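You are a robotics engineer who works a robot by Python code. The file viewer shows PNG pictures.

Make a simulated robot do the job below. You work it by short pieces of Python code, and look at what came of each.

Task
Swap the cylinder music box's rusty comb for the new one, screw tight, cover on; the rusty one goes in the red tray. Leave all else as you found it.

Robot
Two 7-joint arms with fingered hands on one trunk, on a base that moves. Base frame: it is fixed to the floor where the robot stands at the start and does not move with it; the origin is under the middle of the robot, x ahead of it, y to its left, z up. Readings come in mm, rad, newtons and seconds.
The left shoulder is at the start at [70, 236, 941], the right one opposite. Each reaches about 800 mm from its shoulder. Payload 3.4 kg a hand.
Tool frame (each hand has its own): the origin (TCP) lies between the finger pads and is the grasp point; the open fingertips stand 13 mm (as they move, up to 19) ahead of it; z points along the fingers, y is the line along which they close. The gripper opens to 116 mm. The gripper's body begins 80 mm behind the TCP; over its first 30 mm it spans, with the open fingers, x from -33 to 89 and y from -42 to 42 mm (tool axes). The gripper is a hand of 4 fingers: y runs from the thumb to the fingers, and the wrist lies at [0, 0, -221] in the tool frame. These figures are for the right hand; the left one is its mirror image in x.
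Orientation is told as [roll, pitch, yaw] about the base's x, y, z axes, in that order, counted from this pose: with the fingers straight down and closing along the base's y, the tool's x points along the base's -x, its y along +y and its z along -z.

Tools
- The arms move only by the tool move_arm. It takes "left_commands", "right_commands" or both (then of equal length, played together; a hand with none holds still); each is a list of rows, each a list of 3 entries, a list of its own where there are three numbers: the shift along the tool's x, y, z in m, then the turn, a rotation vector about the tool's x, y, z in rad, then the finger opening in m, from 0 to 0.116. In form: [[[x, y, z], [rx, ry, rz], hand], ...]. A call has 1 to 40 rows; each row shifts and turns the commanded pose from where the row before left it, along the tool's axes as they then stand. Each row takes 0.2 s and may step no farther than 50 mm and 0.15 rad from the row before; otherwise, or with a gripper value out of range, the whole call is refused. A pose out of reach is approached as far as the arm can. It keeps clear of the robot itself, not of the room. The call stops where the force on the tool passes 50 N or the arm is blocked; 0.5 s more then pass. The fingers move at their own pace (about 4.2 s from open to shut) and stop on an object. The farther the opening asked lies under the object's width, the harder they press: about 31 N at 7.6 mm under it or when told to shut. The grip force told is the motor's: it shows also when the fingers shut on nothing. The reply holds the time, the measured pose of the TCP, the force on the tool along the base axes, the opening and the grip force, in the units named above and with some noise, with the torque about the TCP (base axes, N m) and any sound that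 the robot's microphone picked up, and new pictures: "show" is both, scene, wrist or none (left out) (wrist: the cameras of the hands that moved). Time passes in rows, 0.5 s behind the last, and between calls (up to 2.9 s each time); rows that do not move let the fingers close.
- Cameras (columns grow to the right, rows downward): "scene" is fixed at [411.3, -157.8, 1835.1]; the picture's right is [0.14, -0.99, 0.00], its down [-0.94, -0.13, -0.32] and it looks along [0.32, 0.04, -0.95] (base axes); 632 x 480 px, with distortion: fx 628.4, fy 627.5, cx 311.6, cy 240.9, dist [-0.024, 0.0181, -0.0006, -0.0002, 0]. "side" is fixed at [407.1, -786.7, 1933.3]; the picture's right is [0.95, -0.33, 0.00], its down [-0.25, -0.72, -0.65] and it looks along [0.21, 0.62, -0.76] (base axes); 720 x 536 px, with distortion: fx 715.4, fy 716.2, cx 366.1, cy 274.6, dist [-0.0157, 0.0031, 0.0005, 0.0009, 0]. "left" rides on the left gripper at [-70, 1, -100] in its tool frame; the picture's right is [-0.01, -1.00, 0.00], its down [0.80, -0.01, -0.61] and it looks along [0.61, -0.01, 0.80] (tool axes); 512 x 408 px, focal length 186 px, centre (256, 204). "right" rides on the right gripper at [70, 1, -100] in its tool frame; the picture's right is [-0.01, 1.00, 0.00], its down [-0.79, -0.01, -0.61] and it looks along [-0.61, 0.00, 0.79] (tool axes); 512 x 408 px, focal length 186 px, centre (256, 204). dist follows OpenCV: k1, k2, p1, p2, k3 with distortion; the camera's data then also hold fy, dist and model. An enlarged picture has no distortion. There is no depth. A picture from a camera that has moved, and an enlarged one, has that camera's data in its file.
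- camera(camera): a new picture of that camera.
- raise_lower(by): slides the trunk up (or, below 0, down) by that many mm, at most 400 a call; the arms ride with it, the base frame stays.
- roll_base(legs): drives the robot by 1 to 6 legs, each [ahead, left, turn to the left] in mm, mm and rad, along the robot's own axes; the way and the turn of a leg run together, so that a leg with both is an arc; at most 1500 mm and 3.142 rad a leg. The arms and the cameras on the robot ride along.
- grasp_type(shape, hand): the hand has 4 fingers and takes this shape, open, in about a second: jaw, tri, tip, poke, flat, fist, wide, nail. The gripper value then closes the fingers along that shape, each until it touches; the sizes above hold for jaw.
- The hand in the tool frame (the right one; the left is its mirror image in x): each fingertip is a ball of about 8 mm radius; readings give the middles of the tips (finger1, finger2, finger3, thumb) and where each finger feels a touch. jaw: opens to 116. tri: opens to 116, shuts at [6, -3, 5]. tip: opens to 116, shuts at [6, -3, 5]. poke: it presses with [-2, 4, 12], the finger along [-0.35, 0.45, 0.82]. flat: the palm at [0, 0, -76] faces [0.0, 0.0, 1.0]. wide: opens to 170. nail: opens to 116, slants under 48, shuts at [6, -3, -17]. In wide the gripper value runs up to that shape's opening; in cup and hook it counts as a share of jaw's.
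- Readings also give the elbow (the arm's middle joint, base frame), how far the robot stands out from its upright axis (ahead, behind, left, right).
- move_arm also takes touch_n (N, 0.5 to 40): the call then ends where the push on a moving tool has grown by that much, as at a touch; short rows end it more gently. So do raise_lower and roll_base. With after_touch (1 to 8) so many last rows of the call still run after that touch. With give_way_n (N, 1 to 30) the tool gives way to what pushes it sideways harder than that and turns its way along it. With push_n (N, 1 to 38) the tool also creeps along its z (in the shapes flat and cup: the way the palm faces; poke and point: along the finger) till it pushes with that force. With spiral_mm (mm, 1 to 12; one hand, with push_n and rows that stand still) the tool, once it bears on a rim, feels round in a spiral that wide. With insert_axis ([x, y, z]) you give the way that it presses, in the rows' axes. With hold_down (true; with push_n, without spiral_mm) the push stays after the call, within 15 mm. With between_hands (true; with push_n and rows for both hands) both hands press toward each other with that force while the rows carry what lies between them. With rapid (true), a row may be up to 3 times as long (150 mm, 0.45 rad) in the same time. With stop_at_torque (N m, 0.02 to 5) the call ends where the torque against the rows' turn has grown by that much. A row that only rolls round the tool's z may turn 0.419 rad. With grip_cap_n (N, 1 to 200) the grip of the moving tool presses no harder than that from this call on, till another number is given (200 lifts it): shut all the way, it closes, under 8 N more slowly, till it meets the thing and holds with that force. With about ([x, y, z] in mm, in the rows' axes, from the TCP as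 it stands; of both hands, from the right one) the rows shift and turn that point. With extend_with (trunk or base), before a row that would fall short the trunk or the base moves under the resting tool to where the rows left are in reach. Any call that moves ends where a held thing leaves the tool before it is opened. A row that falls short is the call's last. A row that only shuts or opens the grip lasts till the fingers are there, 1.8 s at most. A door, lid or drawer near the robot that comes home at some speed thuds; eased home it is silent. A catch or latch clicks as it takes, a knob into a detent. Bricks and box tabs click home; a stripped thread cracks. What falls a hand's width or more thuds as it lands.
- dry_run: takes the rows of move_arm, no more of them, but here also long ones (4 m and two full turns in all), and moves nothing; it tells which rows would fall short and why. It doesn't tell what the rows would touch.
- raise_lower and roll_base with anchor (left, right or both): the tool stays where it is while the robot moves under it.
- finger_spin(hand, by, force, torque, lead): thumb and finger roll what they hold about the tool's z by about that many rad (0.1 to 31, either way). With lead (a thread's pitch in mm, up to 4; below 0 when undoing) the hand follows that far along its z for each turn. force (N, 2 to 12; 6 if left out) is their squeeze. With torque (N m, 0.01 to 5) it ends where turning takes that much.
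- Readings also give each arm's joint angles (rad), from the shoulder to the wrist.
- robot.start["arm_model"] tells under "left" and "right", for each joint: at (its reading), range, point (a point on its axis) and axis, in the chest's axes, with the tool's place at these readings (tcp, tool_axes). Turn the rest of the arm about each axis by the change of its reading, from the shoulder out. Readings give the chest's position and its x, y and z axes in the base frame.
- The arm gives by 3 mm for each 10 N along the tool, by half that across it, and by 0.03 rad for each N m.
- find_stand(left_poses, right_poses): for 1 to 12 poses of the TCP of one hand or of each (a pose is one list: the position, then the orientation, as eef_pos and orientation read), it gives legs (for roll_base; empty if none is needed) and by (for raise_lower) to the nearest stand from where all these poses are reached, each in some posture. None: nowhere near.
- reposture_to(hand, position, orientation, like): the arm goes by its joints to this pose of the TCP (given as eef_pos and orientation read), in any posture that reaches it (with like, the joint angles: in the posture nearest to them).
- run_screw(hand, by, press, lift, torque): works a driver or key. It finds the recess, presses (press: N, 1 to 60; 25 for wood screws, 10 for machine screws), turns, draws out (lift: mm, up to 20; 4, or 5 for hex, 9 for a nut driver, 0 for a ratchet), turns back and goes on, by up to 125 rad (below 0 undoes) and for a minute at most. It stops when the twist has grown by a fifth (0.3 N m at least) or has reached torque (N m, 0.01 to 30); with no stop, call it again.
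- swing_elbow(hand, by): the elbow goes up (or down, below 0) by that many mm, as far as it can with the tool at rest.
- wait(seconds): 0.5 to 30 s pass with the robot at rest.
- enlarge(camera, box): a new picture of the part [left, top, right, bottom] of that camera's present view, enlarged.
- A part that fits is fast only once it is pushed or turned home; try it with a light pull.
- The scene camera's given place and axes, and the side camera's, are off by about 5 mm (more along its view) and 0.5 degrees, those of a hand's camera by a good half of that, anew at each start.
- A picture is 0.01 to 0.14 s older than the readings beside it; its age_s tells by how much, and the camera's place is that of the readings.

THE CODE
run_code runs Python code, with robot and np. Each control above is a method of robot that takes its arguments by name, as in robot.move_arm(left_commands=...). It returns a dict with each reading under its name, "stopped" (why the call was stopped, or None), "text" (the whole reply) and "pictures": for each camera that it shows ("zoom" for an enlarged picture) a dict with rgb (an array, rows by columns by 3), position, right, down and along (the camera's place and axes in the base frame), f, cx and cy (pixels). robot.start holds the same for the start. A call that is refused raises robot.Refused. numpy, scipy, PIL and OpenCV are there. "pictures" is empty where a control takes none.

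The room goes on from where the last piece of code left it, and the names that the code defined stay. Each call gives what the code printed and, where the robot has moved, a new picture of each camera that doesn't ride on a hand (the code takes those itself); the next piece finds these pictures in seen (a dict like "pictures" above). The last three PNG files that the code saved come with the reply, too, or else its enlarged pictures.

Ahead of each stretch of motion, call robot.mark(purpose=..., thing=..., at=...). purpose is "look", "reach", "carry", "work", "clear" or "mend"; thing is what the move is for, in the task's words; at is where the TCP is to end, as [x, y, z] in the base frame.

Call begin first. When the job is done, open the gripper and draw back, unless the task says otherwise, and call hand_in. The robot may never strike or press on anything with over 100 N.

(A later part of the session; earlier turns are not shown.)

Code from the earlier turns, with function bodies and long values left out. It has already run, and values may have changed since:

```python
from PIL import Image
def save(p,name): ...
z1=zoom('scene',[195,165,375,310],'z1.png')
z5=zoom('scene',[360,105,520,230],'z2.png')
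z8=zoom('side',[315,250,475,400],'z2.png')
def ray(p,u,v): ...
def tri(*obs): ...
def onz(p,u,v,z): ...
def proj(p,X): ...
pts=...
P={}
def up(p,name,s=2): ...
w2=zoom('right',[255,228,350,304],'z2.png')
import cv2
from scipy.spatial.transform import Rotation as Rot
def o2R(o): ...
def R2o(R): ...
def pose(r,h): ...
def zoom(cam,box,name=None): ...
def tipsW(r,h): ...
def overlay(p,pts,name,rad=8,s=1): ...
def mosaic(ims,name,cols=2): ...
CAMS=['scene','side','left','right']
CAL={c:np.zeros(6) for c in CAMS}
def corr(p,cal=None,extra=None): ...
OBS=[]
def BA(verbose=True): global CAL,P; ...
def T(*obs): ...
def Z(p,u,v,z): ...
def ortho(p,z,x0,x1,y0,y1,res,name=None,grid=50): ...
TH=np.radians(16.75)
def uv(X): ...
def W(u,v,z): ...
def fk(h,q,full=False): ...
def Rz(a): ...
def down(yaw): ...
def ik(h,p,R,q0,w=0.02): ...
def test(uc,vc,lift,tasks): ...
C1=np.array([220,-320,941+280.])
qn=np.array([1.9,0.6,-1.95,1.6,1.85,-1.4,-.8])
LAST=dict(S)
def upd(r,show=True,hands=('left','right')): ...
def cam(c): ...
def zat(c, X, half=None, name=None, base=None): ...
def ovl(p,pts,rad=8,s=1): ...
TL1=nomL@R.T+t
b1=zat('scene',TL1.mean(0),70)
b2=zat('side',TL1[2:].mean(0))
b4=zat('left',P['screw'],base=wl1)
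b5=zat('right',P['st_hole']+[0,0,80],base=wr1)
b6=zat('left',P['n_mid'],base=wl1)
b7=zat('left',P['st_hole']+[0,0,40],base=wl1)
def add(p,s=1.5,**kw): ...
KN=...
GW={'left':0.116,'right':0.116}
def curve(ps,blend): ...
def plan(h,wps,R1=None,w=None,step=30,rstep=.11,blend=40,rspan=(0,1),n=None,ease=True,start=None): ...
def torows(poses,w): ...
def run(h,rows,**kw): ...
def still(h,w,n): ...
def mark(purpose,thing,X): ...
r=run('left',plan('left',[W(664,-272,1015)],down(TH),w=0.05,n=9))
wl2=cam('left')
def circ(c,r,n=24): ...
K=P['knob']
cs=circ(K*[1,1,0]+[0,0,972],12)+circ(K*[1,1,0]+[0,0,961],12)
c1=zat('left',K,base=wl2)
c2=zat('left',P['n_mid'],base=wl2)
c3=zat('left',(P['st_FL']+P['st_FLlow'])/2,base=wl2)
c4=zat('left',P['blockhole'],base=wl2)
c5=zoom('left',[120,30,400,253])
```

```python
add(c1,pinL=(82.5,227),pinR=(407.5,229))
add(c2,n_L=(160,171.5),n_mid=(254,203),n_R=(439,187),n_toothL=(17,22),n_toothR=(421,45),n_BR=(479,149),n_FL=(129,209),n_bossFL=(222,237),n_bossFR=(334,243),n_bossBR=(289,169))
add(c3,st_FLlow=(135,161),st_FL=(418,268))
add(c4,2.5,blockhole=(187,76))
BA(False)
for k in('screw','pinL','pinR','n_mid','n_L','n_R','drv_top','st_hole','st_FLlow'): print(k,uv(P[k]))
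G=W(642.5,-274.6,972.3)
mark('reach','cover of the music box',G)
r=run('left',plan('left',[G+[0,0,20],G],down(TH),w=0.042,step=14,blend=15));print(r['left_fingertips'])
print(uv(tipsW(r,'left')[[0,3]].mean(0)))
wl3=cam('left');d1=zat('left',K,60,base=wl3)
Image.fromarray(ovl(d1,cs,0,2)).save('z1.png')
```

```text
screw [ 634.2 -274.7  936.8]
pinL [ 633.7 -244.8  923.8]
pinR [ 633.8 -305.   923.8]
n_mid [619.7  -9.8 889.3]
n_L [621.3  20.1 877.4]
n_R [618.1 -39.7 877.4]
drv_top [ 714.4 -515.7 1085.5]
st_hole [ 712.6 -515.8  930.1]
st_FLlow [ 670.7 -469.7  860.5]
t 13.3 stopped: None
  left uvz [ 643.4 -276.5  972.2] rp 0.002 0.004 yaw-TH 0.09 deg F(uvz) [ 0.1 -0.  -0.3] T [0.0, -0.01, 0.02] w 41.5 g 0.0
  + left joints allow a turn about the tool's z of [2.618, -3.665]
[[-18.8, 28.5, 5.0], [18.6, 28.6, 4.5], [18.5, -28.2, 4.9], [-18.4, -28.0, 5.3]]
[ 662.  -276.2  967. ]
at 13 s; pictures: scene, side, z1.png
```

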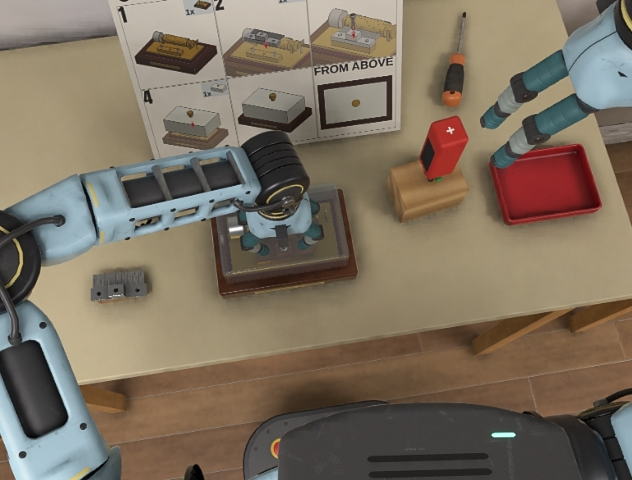

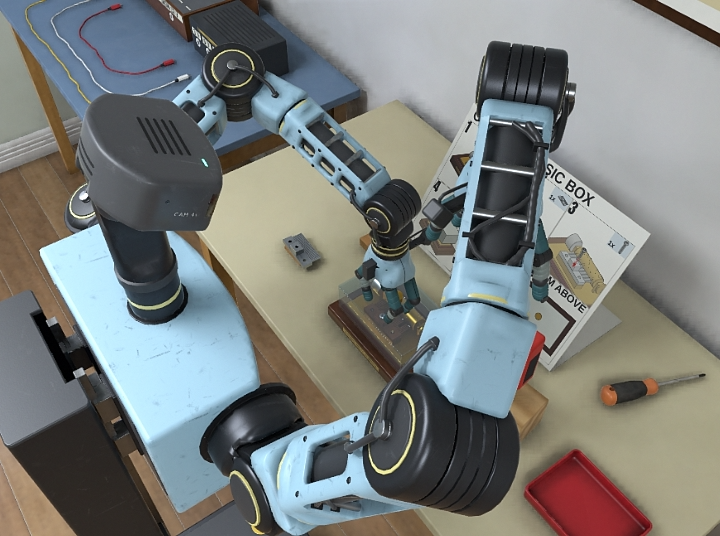

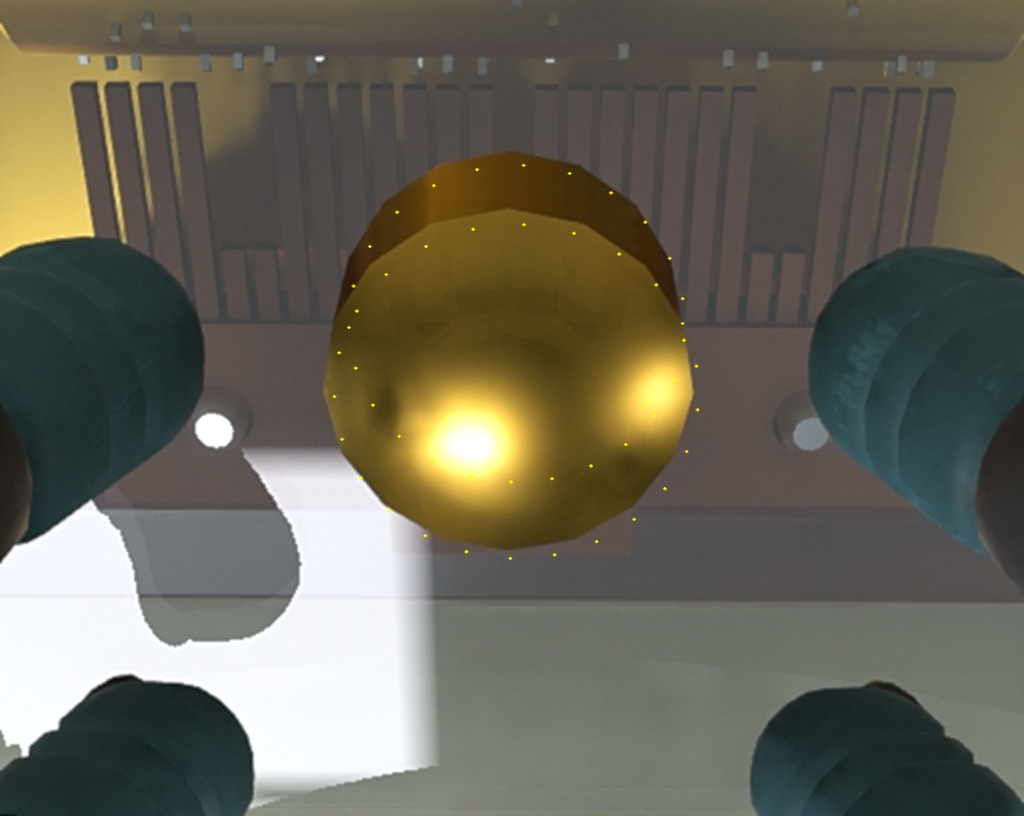

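```python
r=run('left',still('left',0.014,2),grip_cap_n=22);print(r['left_fingertips'])
COV0=pose(r,'left')
d2=zat('left',K,60)
mark('carry','cover of the music box',W(590,165,940))
if r['left_grasp_force']>5:
    r=run('left',[[[0,0,-d/1000],[0,0,0],0.014] for d in(1.5,2.5,3,4,5)]);print(r['left_fingertips'])
d3=zat('left',K+[0,0,16],60);wl4=cam('left')
d4=zat('scene',K-[0,0,50],90)
mosaic([d2['rgb'],d3['rgb'],wl4['rgb'],d4['rgb']],'z1.png')
```

```text
t 14.3 stopped: None
  left uvz [ 643.5 -276.4  971.7] rp 0.002 0.004 yaw-TH 0.09 deg F(uvz) [ 0.1 -0.1 -0.8] T [0.0, 0.03, -0.02] w 18.9 g 21.7
  + left_mean force [-0.29, -0.18, -0.09]
  + left_touch [[-18.4, 11.9, 3.5], None, None, [-18.8, -10.8, 4.0]]
  + right_mean force [0.11, 0.09, 0.02]
  + left joints allow a turn about the tool's z of [2.618, -3.665]
[[-19.2, 17.2, 4.2], [18.4, 4.9, 0.1], [18.6, -4.6, 0.6], [-18.7, -15.8, 2.8]]
t 15.9 stopped: None
  left uvz [ 641.7 -275.   988. ] rp -0.001 -0.001 yaw-TH 0.09 deg F(uvz) [-0.4 -1.1 -1.6] T [-0.01, 0.02, 0.01] w 18.8 g 18.4
  + left_touch [[-19.1, 12.4, 4.4], None, None, [-19.4, -10.4, 4.5]]
  + left joints allow a turn about the tool's z of [2.618, -3.665]
[[-19.2, 17.2, 4.2], [18.4, 4.9, 0.1], [18.6, -4.6, 0.6], [-19.0, -16.3, 3.9]]
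at 16 s; pictures: scene, side, z1.png
```

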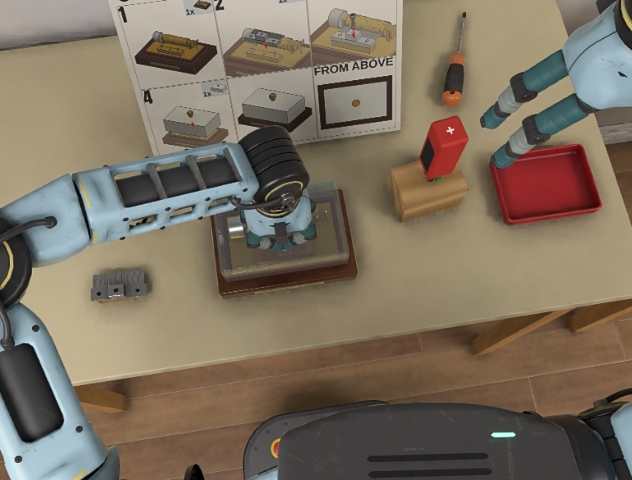

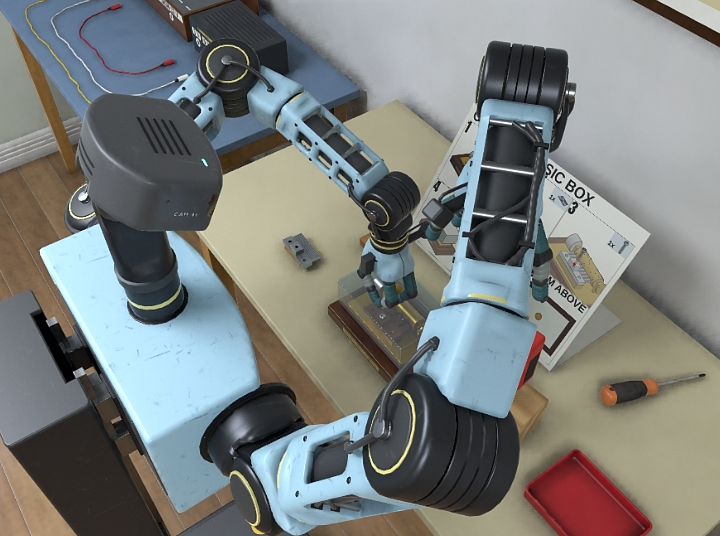

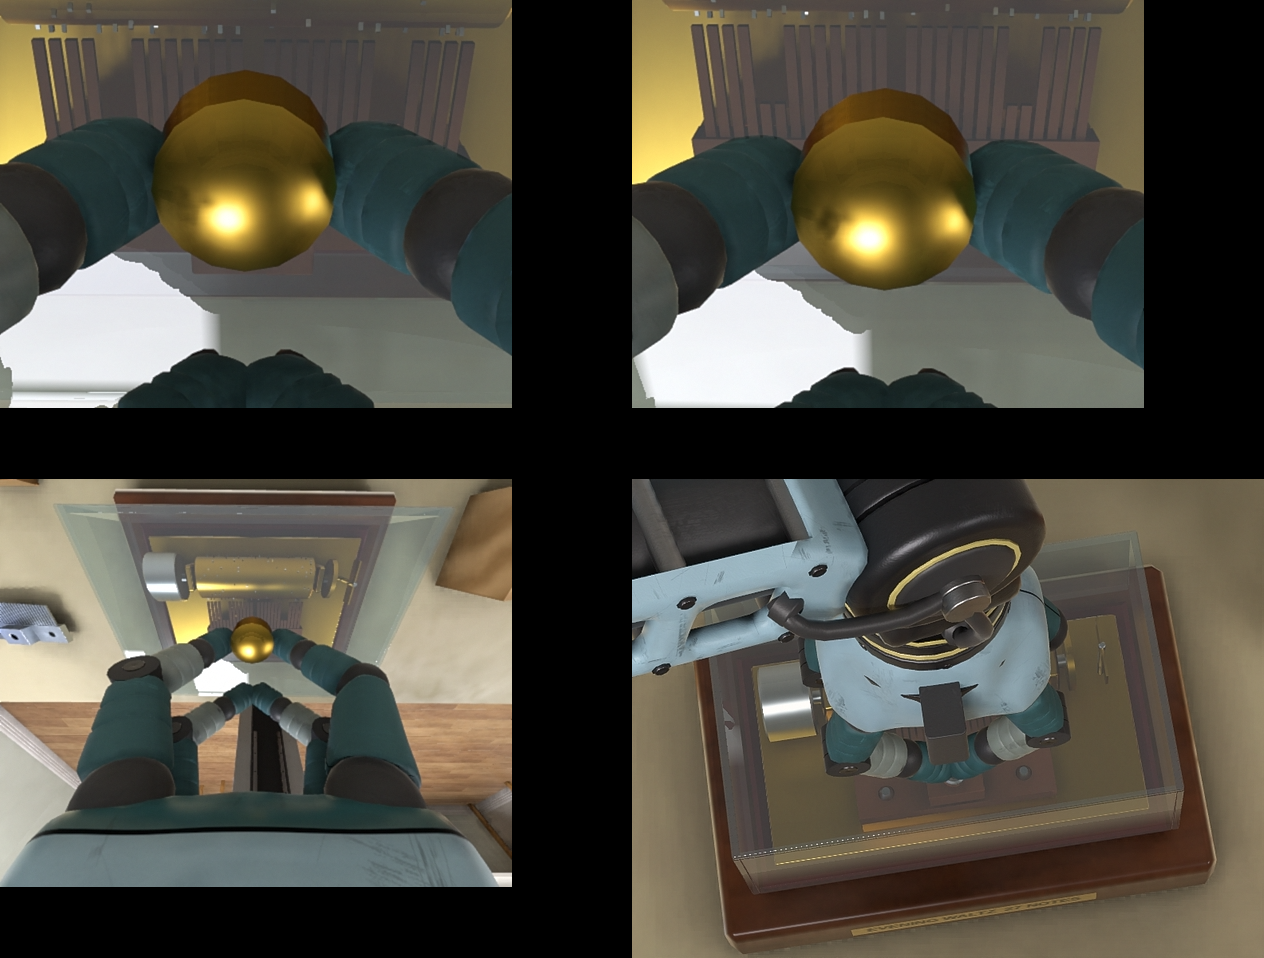

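```python
p0,_=pose(LAST,'left')
mark('carry','cover of the music box',W(700,130,940))
r=run('left',plan('left',[p0+[0,0,78],W(700,130,1050),W(700,130,952)],down(TH),step=34,blend=32));print(r['left_fingertips'])
if not r['stopped']:
    r=run('left',[[[0,0,.002],[0,0,0],0.014]]*9,touch_n=2.5);print(r['left_fingertips'])
e1=zat('scene',P['screw']+[10,0,-10],name='z1.png');e2=zat('side',P['screw']+[10,0,-10],name='z2.png');up(cam('left'),'z3.png')
```

```text
t 21.6 stopped: None
  left uvz [702.3 127.8 952.9] rp -0.001 -0.004 yaw-TH -0.02 deg F(uvz) [-0.2 -0.3 -1.8] T [-0.04, 0.02, 0.0] w 18.8 g 18.4
  + left_touch [[-19.0, 11.9, 4.5], None, None, [-17.8, -10.8, 4.7]]
  + left joints allow a turn about the tool's z of [1.571, -4.363]
[[-19.2, 17.2, 4.2], [18.4, 4.9, 0.1], [18.6, -4.6, 0.6], [-19.0, -16.3, 3.9]]
t 23.8 stopped: stopped in row 9 (left hand): the force on the tool changed by as much as was asked; the commanded pose now lies on the row's line, as far along as the tool got
  left uvz [703.2 129.5 941.3] rp 0.001 -0.006 yaw-TH -0.02 deg F(uvz) [ 0.8  0.6 -1.8] T [0.02, 0.03, 0.01] w 18.8 g 18.7
  + left_touch [[-19.8, 12.5, 4.2], None, None, [-18.8, -12.1, 4.8]]
  + left joints allow a turn about the tool's z of [1.571, -4.363]
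  + stopped in row 9 (left hand) the force on the tool changed by as much as was asked; the commanded pose now lies on the row's line, as far along as the tool got
[[-19.2, 17.2, 4.2], [18.4, 4.9, 0.1], [18.6, -4.6, 0.6], [-18.9, -16.8, 3.5]]
at 24 s; pictures: scene, side, z1.png, z2.png, z3.png
```

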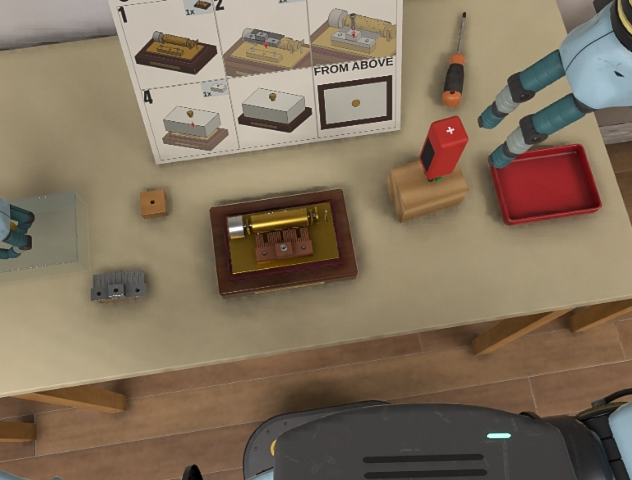

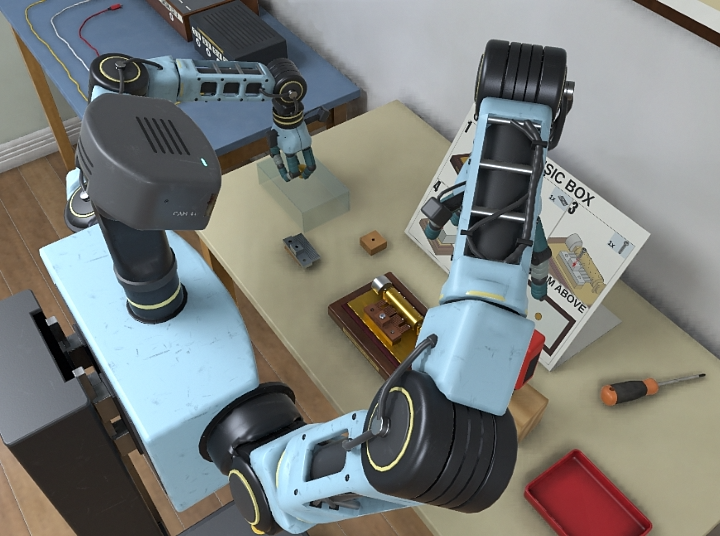

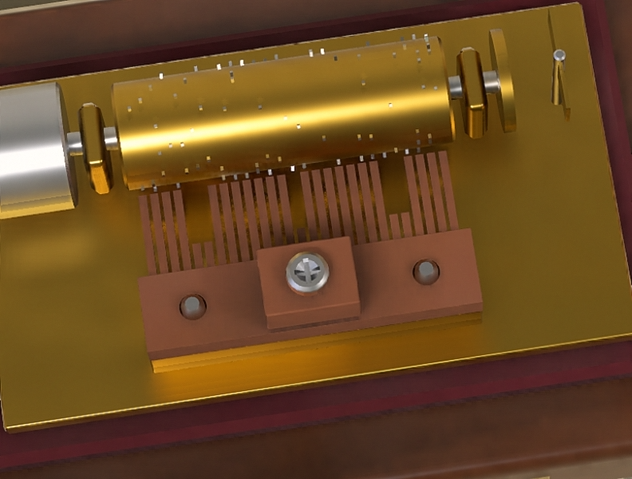

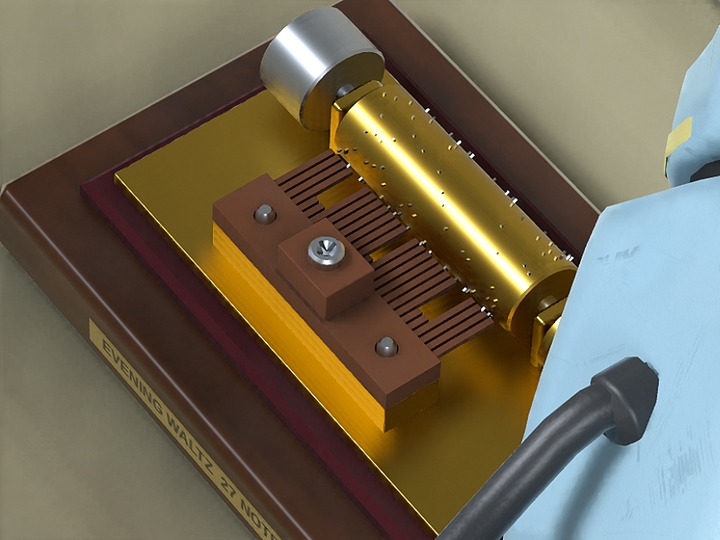

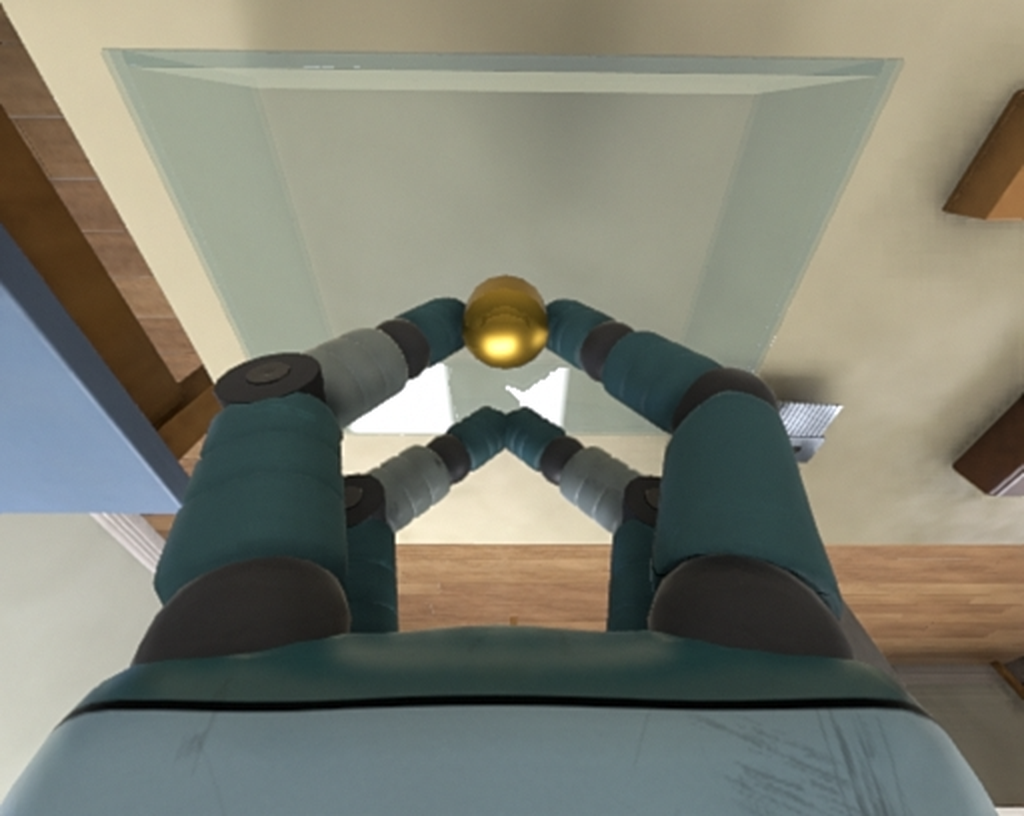

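```python
COV1=pose(LAST,'left');covpic=cam('left')
mark('clear','cover of the music box',W(660,70,1040))
rows=still('left',0.05,3)+plan('left',[COV1[0]+[0,0,45],W(660,70,1040)],down(TH),w=0.05,step=28,blend=22)
r=run('left',rows)
YD=TH+np.radians(8.6)
qb,e,m=ik('right',np.array([706,-517,1150])-C1,down(np.radians(8.6)),qn,w=.1);print(qb.round(2).tolist(),e,m)
mark('reach','electric screwdriver',W(714,-516,1035))
try:
    r=upd(robot.reposture_to(hand='right',position=W(706,-517,1150).tolist(),orientation=[0,0,float(YD)],like=qb.tolist()));print(r['right_joint angles'],r['chest position'])
except robot.Refused as ex: print('refused',ex)
wr2=cam('right');Image.fromarray(ovl(wr2,list(P.values()),0,2)).save('z1.png')
```

```text
t 27.2 stopped: None
  left uvz [ 659.6   72.  1040.6] rp 0.002 -0.001 yaw-TH -0.08 deg F(uvz) [-0.8  0.   0.6] T [0.0, -0.02, -0.01] w 51.0 g 0.0
  + left joints allow a turn about the tool's z of [1.745, -4.189]
[2.12, 0.73, -1.85, 1.59, 1.98, -1.67, -0.9] 0.0005264147142989986 0.3418363171527474
t 32.0 stopped: None
  left uvz [ 659.7   71.8 1040.5] rp 0.000 0.000 yaw-TH -0.08 deg F(uvz) [0.5 0.3 0.4] T [0.03, 0.01, 0.01] w 51.0 g 0.1
  right uvz [ 706.  -516.7 1150.2] rp -0.002 0.001 yaw-TH 8.63 deg F(uvz) [0.  0.8 0.3] T [0.03, 0.01, -0.02] w 116.1 g 0.0
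[2.121, 0.73, -1.84, 1.583, 1.974, -1.674, -0.902] [301.4, -244.0, 1220.3]
at 32 s; pictures: scene, side, z1.png
```

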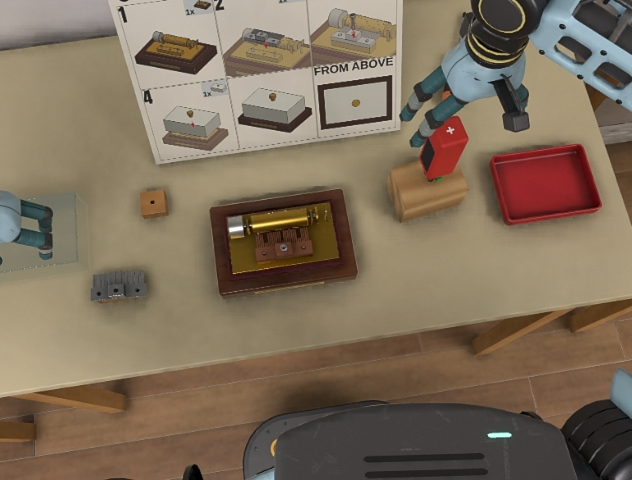

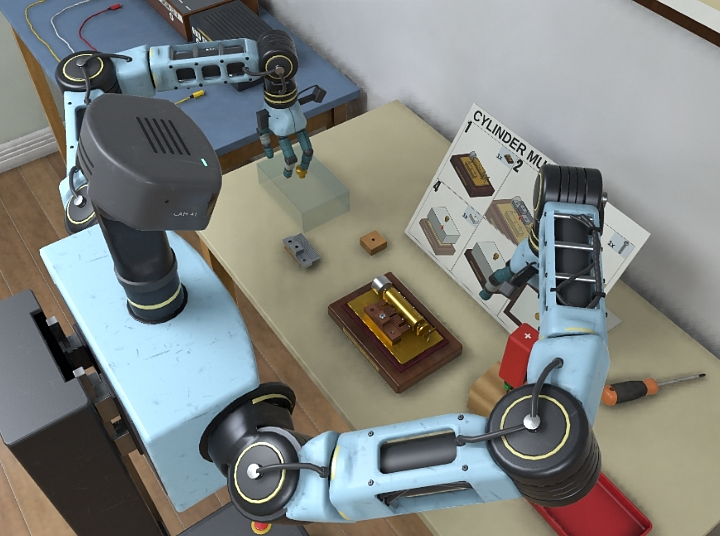

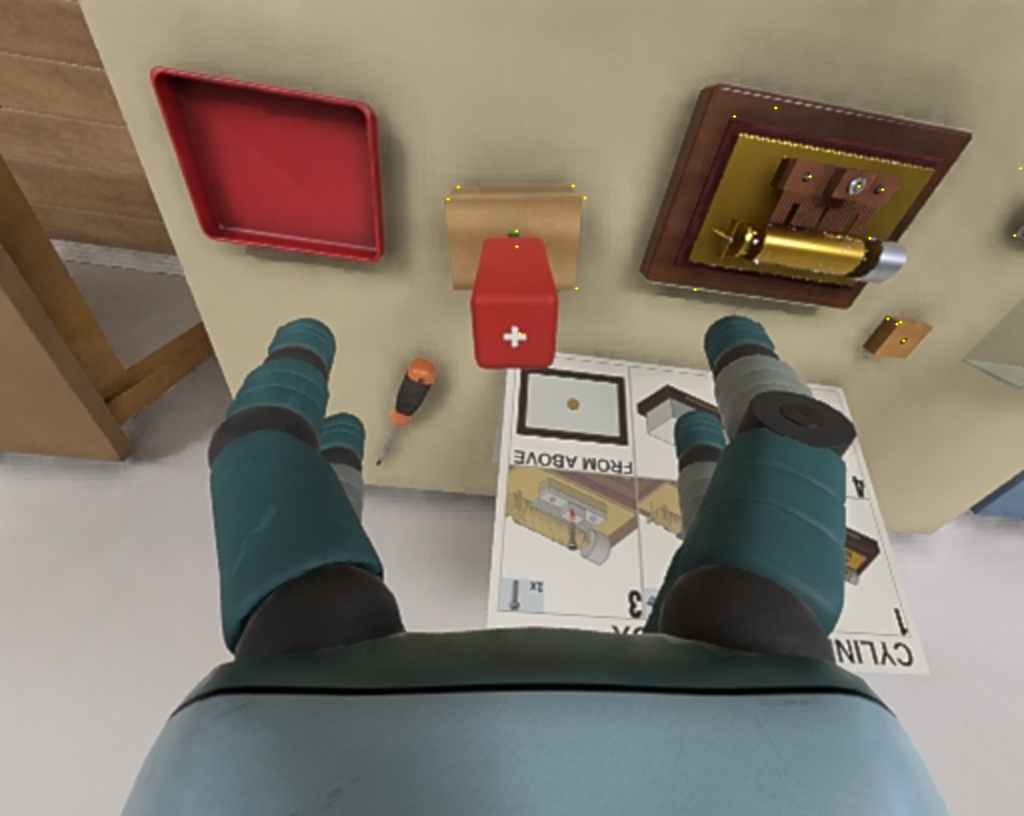

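```python
f1=zat('right',P['drv_top']-[0,0,40],base=wr2);f2=zat('right',P['screw'],base=wr2);f3=zat('right',P['st_hole'],base=wr2)
f4=zat('scene',P['drv_top']-[0,0,70])
mosaic([ovl(f,list(P.values()),0) for f in(f1,f2,f3)],'z1.png')
print(f1['position'],wr2['position'])
c=P['drv_top'];mosaic([ortho(f1,1082,c[0]-41,c[0]+39,c[1]-41,c[1]+39,.16,None,10),ortho(f4,1082,c[0]-41,c[0]+39,c[1]-41,c[1]+39,.16,None,10)],'z2.png')
up(f4,'z3.png')
```

```text
[ 763.1 -320.3 1250.2] [ 763.1 -320.3 1250.2]
at 32 s; pictures: z1.png, z2.png, z3.png
```

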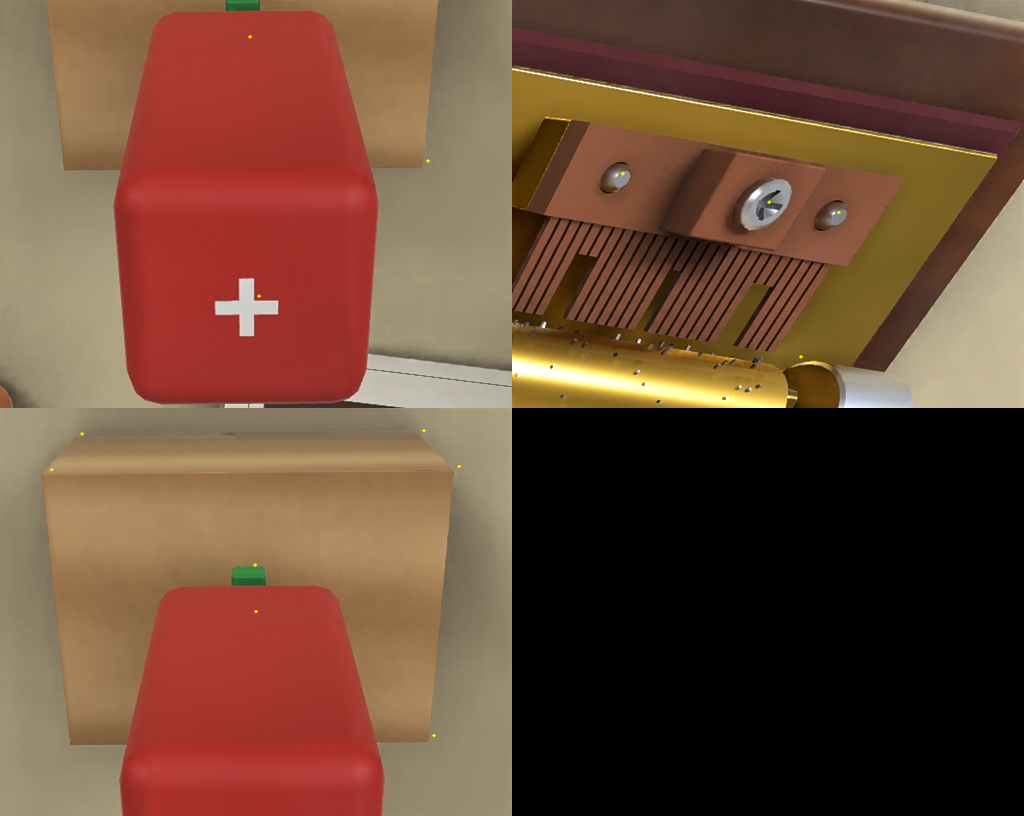

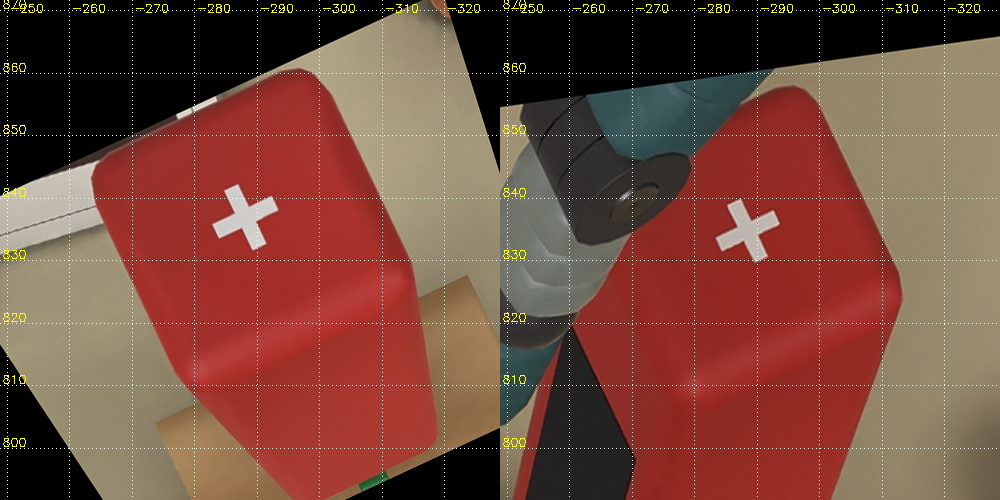

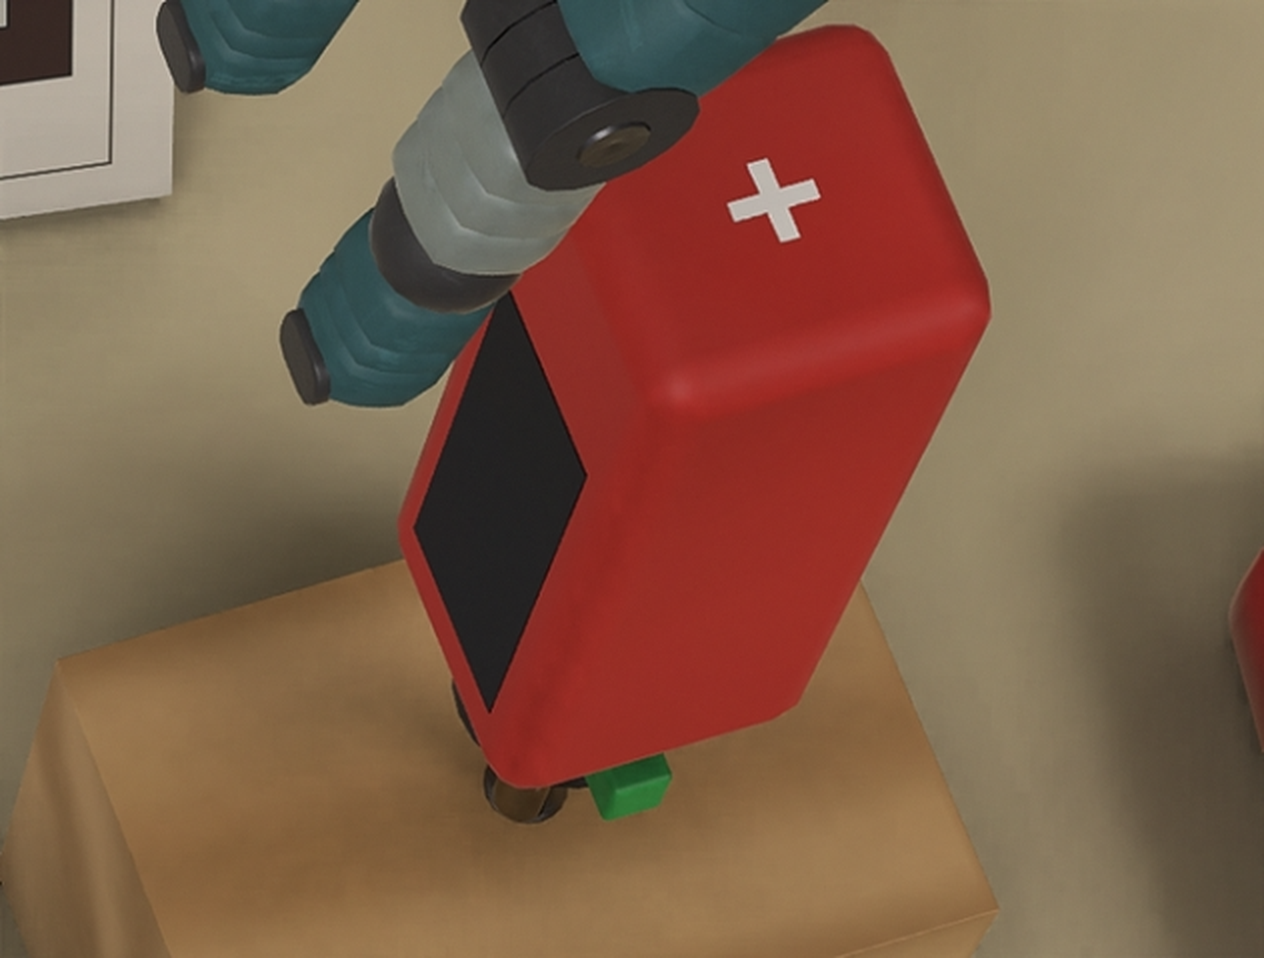

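```python
add(f1,drv_top=(246.5,307.3))
add(f2,screw=(257.5,205.5),pinL=(325,214),pinR=(108,177))
add(f3,st_FLlow=(420,26),st_FRlow=(78,26.5),st_FL=(454,63),st_FR=(43,65),st_BL=(429,333))
add(e1,1,screw=(308,269.5),pinL=(192,303.5),pinR=(427.5,268.5));add(e2,1,screw=(326,248),pinL=(264,210.5),pinR=(386.5,343))
BA(False)
for c in CAMS: print(c,CAL[c][:3],CAL[c][3:]*1000)
for k in('screw','pinL','pinR','n_mid','drv_top','st_hole','st_FLlow'): print(k,uv(P[k]))
print(uv(Z(f1,246.5,307.3,P['drv_top'][2])))
D=P['drv_top']*.7+P['st_hole']*.3;D[2]=1022
print(uv(D))
mark('reach','electric screwdriver',D)
r=run('right',plan('right',[D+[0,0,90],D+[0,0,22]],down(YD),w=0.058,step=22,blend=25,n=10));print(r['right_fingertips'])
wr3=cam('right')
t,R=pose(r,'right')
box=[t+R@[sx*20,sy*20,z] for sx in(-1,1) for sy in(-1,1) for z in (t[2]-P['drv_top'][2],5)]+[t+R@[0,0,t[2]-P['drv_top'][2]]]
g1=zoom('right',[136,110,376,301])
Image.fromarray(ovl(g1,box,0,2)).save('z1.png')
g2=zat('scene',t,60);g3=zat('side',t,60)
mosaic([ovl(g2,tipsW(r,'right')),ovl(g3,tipsW(r,'right'))],'z2.png')
```

```text
scene [1.  2.4 1.5] [-5.9  2.7 -2.9]
side [ 1.2 -0.4 -2.4] [-1.3  2.8 -7.9]
left [0.9 1.3 5.2] [2.5 7.4 1.9]
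right [-2.9 -3.2 -2.7] [-2.3  1.6 -1. ]
screw [ 634.5 -275.2  937.3]
pinL [ 634.1 -245.2  924.1]
pinR [ 634.4 -305.5  924.1]
n_mid [619.9  -9.8 889. ]
drv_top [ 715.5 -516.6 1085.7]
st_hole [ 713.4 -516.8  930.5]
st_FLlow [ 671.4 -470.5  861. ]
[ 716.3 -517.  1085.7]
[ 714.9 -516.7 1022. ]
t 34.5 stopped: None
  right uvz [ 717.  -517.6 1044.3] rp -0.002 0.002 yaw-TH 8.57 deg F(uvz) [-0.5  0.8  0.6] T [-0.01, -0.02, 0.01] w 57.9 g 0.1
  + right joints allow a turn about the tool's z of [4.014, -2.094]
[[19.7, 36.8, 3.4], [-19.2, 36.8, 4.7], [-18.5, -37.6, 4.0], [19.4, -36.6, 4.9]]
at 35 s; pictures: scene, side, z1.png, z2.png
```

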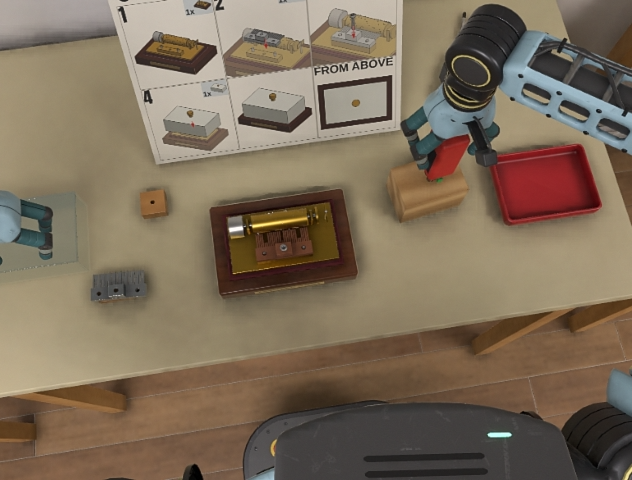

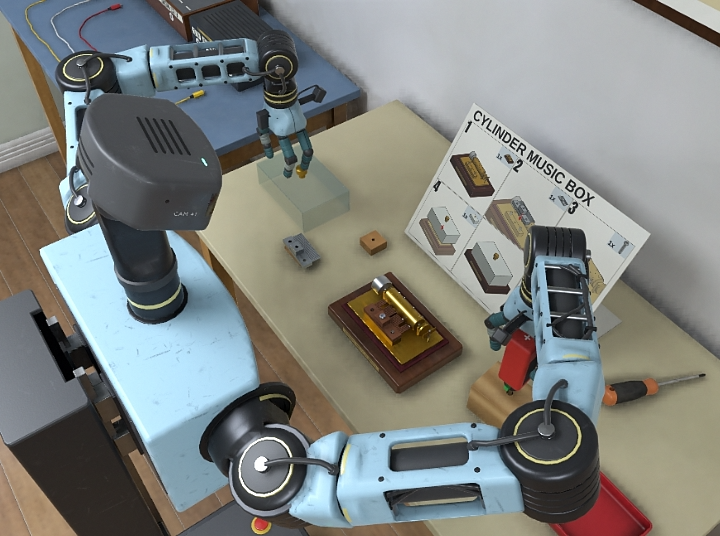

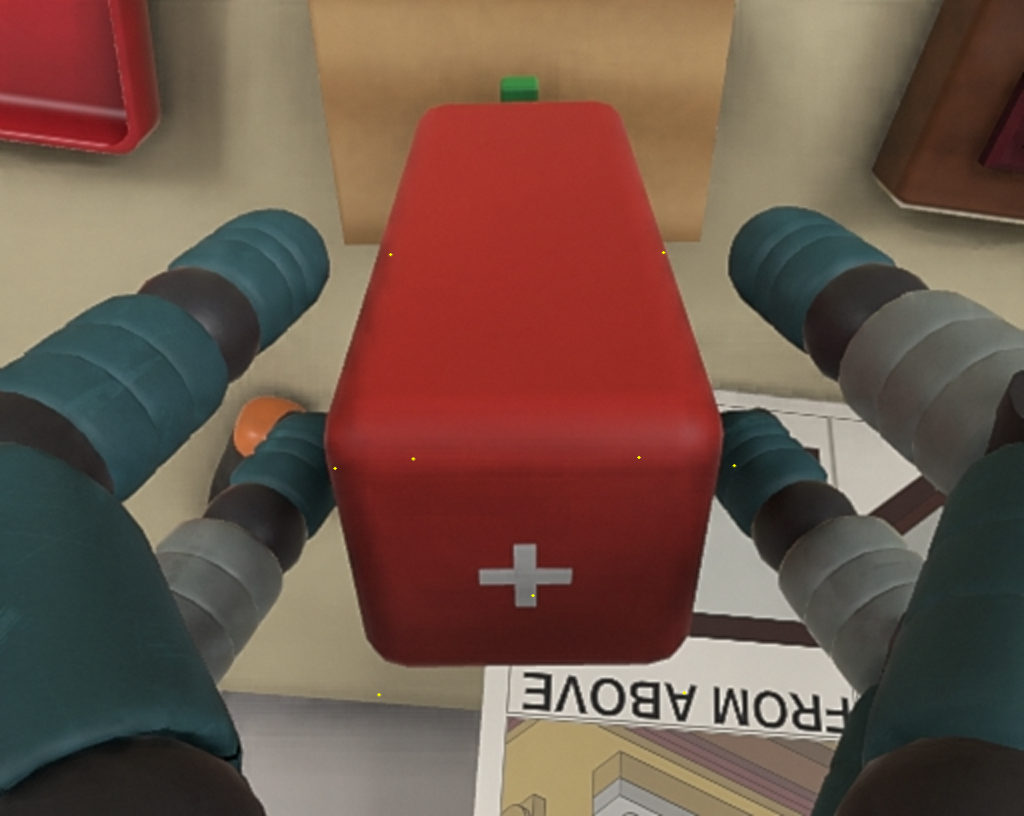

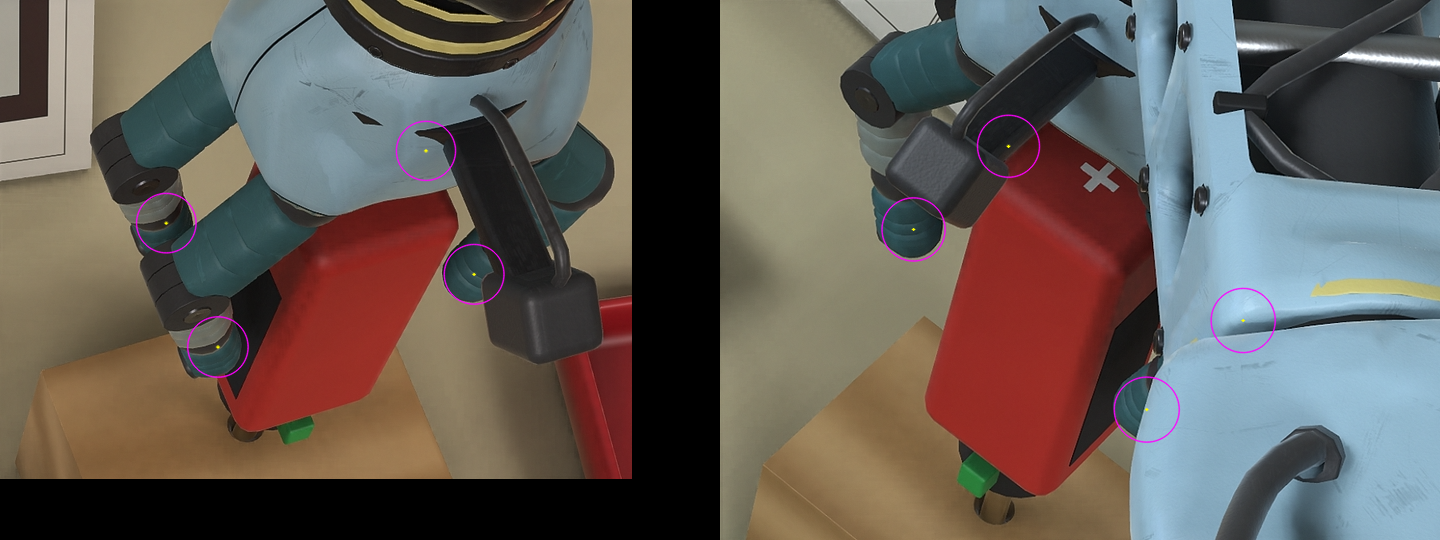

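```python
t,R=pose(LAST,'right')
X,e=T((g1,262.3,287.4),(g3,379.5,177),(z5,355,97));print(uv(X),e,R.T@(X-t))
X=Z(g1,262.3,287.4,P['drv_top'][2]);print(uv(X),R.T@(X-t))
lean=(P['st_hole']-P['drv_top'])/155.2
Dg=X+lean*69;off=R.T@(Dg-t);print(uv(Dg),off)
rows=[[[off[0]*f/1000,off[1]*f/1000,dz/1000],[0,0,0],0.05] for f,dz in((.5,7),(.5,8),(0,5),(0,2))]
r=run('right',rows);print(r['right_fingertips'])
t,R=pose(r,'right')
def boxedges(t,R,z0,z1,a=18.54,n=12): return [t+R@[sx*a,sy*a,z] for sx in(-1,1) for sy in(-1,1) for z in np.linspace(z0,z1,n)]
g4=zoom('right',[116,110,396,333])
Image.fromarray(ovl(g4,[t+R@[0,0,t[2]-P['drv_top'][2]]]+list(tipsW(r,'right')),0,2)).save('z1.png')
g5=zat('scene',t-[0,0,15]);g6=zat('side',t-[0,0,15])
mosaic([ovl(g5,tipsW(r,'right')),ovl(g6,tipsW(r,'right'))],'z2.png')
```

```text
[ 715.8 -517.6 1083.3] [0.95, 1.29, 0.83] [  1.2   0.  -39. ]
[ 713.7 -518.9 1085.7] [  3.5  -0.9 -41.4]
[ 712.8 -519.  1016.7] [ 4.3 -0.7 27.6]
t 35.9 stopped: None
  right uvz [ 711.6 -519.2 1022.8] rp -0.002 0.001 yaw-TH 8.63 deg F(uvz) [-0.5 -0.8  0.1] T [-0.02, 0.01, 0.01] w 50.7 g 0.1
  + right joints allow a turn about the tool's z of [4.014, -2.094]
[[18.6, 34.2, 4.9], [-18.8, 33.4, 4.2], [-19.0, -34.2, 5.3], [19.1, -32.5, 4.9]]
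at 36 s; pictures: scene, side, z1.png, z2.png
```

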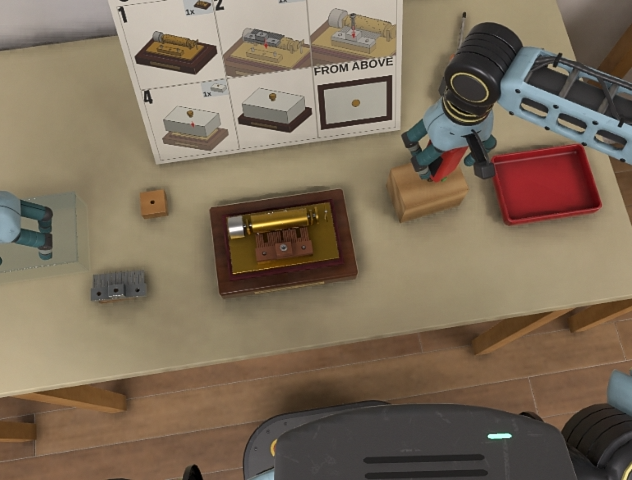

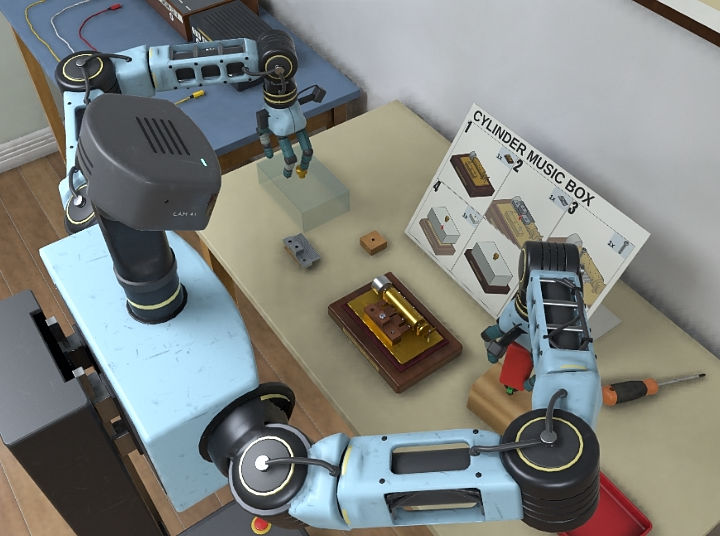

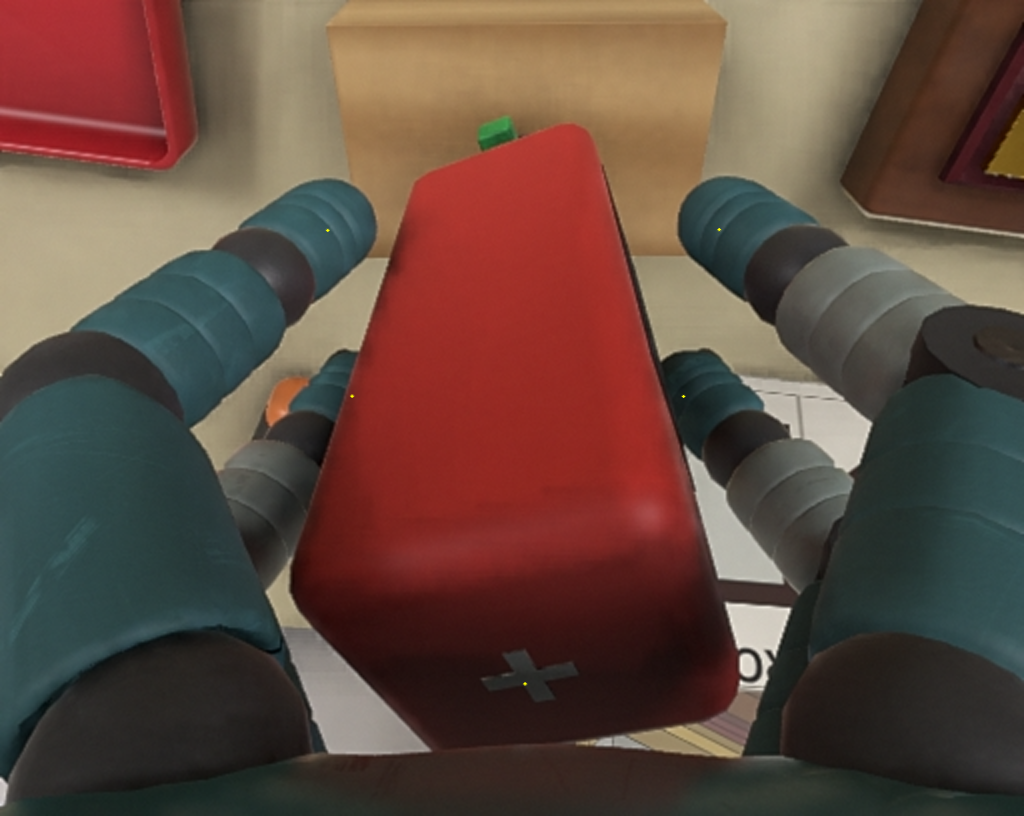

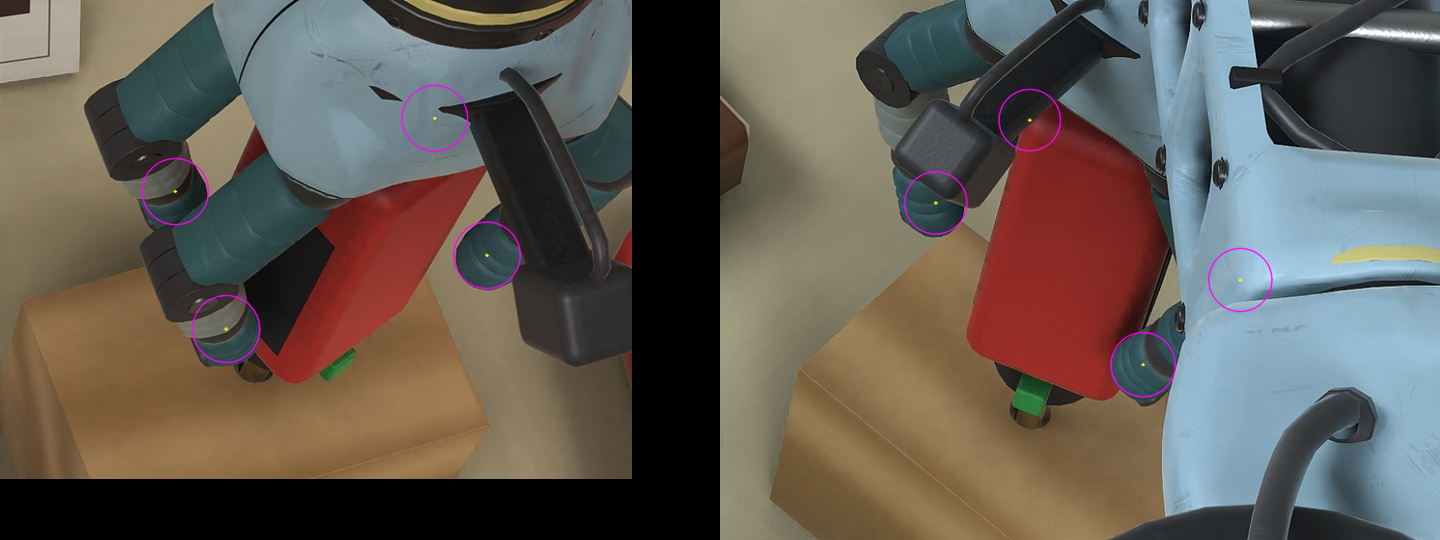

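```python
t,R=pose(LAST,'right')
g7=zat('right',t+[0,0,62]);g8=zat('right',t-[0,0,50]+R[:,0]*20)
g5=zat('scene',t-[0,0,15]);g6=zat('side',t-[0,0,15])
mosaic([np.clip(g7['rgb']*2.,0,255).astype(np.uint8),g8['rgb']],'z1.png')
a=ortho(g7,1084.5,t[0]-31,t[0]+29,t[1]-31,t[1]+29,.12,None,10)
Image.fromarray(np.clip(a*2.,0,255).astype(np.uint8)).save('z2.png');print(t)
def rbox(c,R,half,rad):
    d=np.random.RandomState(0).randn(400,3);d/=np.linalg.norm(d,axis=1)[:,None]
    return np.vstack([(np.array([sx,sy,sz])*(np.array(half)-rad)+rad*d)@R.T+c for sx in(-1,1) for sy in(-1,1) for sz in(-1,1)])
def hullov(p,shapes,s=1,im=None):
    q=corr(p);im=ovl(p,[],0,s) if im is None else im
    for X in shapes:
        d=X-q['position'];z=d@q['along'];a=np.c_[q['cx']+q['f']*(d@q['right'])/z,q['cy']+q['f']*(d@q['down'])/z]
        hl=cv2.convexHull((((a+.5)*s-.5)*16).astype(np.int32));cv2.polylines(im,[hl],True,(0,255,255),1,cv2.LINE_AA,4)
    return im
def drvshapes(top,Rd,L=110):
    return [rbox(top+Rd@[0,0,L/2],Rd,(20,20,L/2),5),rbox(top+Rd@[14,0,119],Rd,(7,4,4),.8)]
sh=drvshapes(np.r_[t[:2],1084.5],down(YD+np.radians(18)))
mosaic([hullov(g4,sh),hullov(g8,sh),hullov(g5,sh),hullov(g6,sh)],'z3.png')
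```

```text
Traceback (most recent call last):
  File "code28", line 6, in <module>
    a=ortho(g7,1084.5,t[0]-31,t[0]+29,t[1]-31,t[1]+29,.12,None,10)
  File "code11", line 13, in ortho
    r=int(round((x1-x)/res));im[r,::4]=255;cv2.putText(im,str(int(x)),(2,r-2),0,.4,(255,255,0),1)
                             ~~^^^^^^^
IndexError: index 500 is out of bounds for axis 0 with size 500
at 36 s; pictures: z1.png
```

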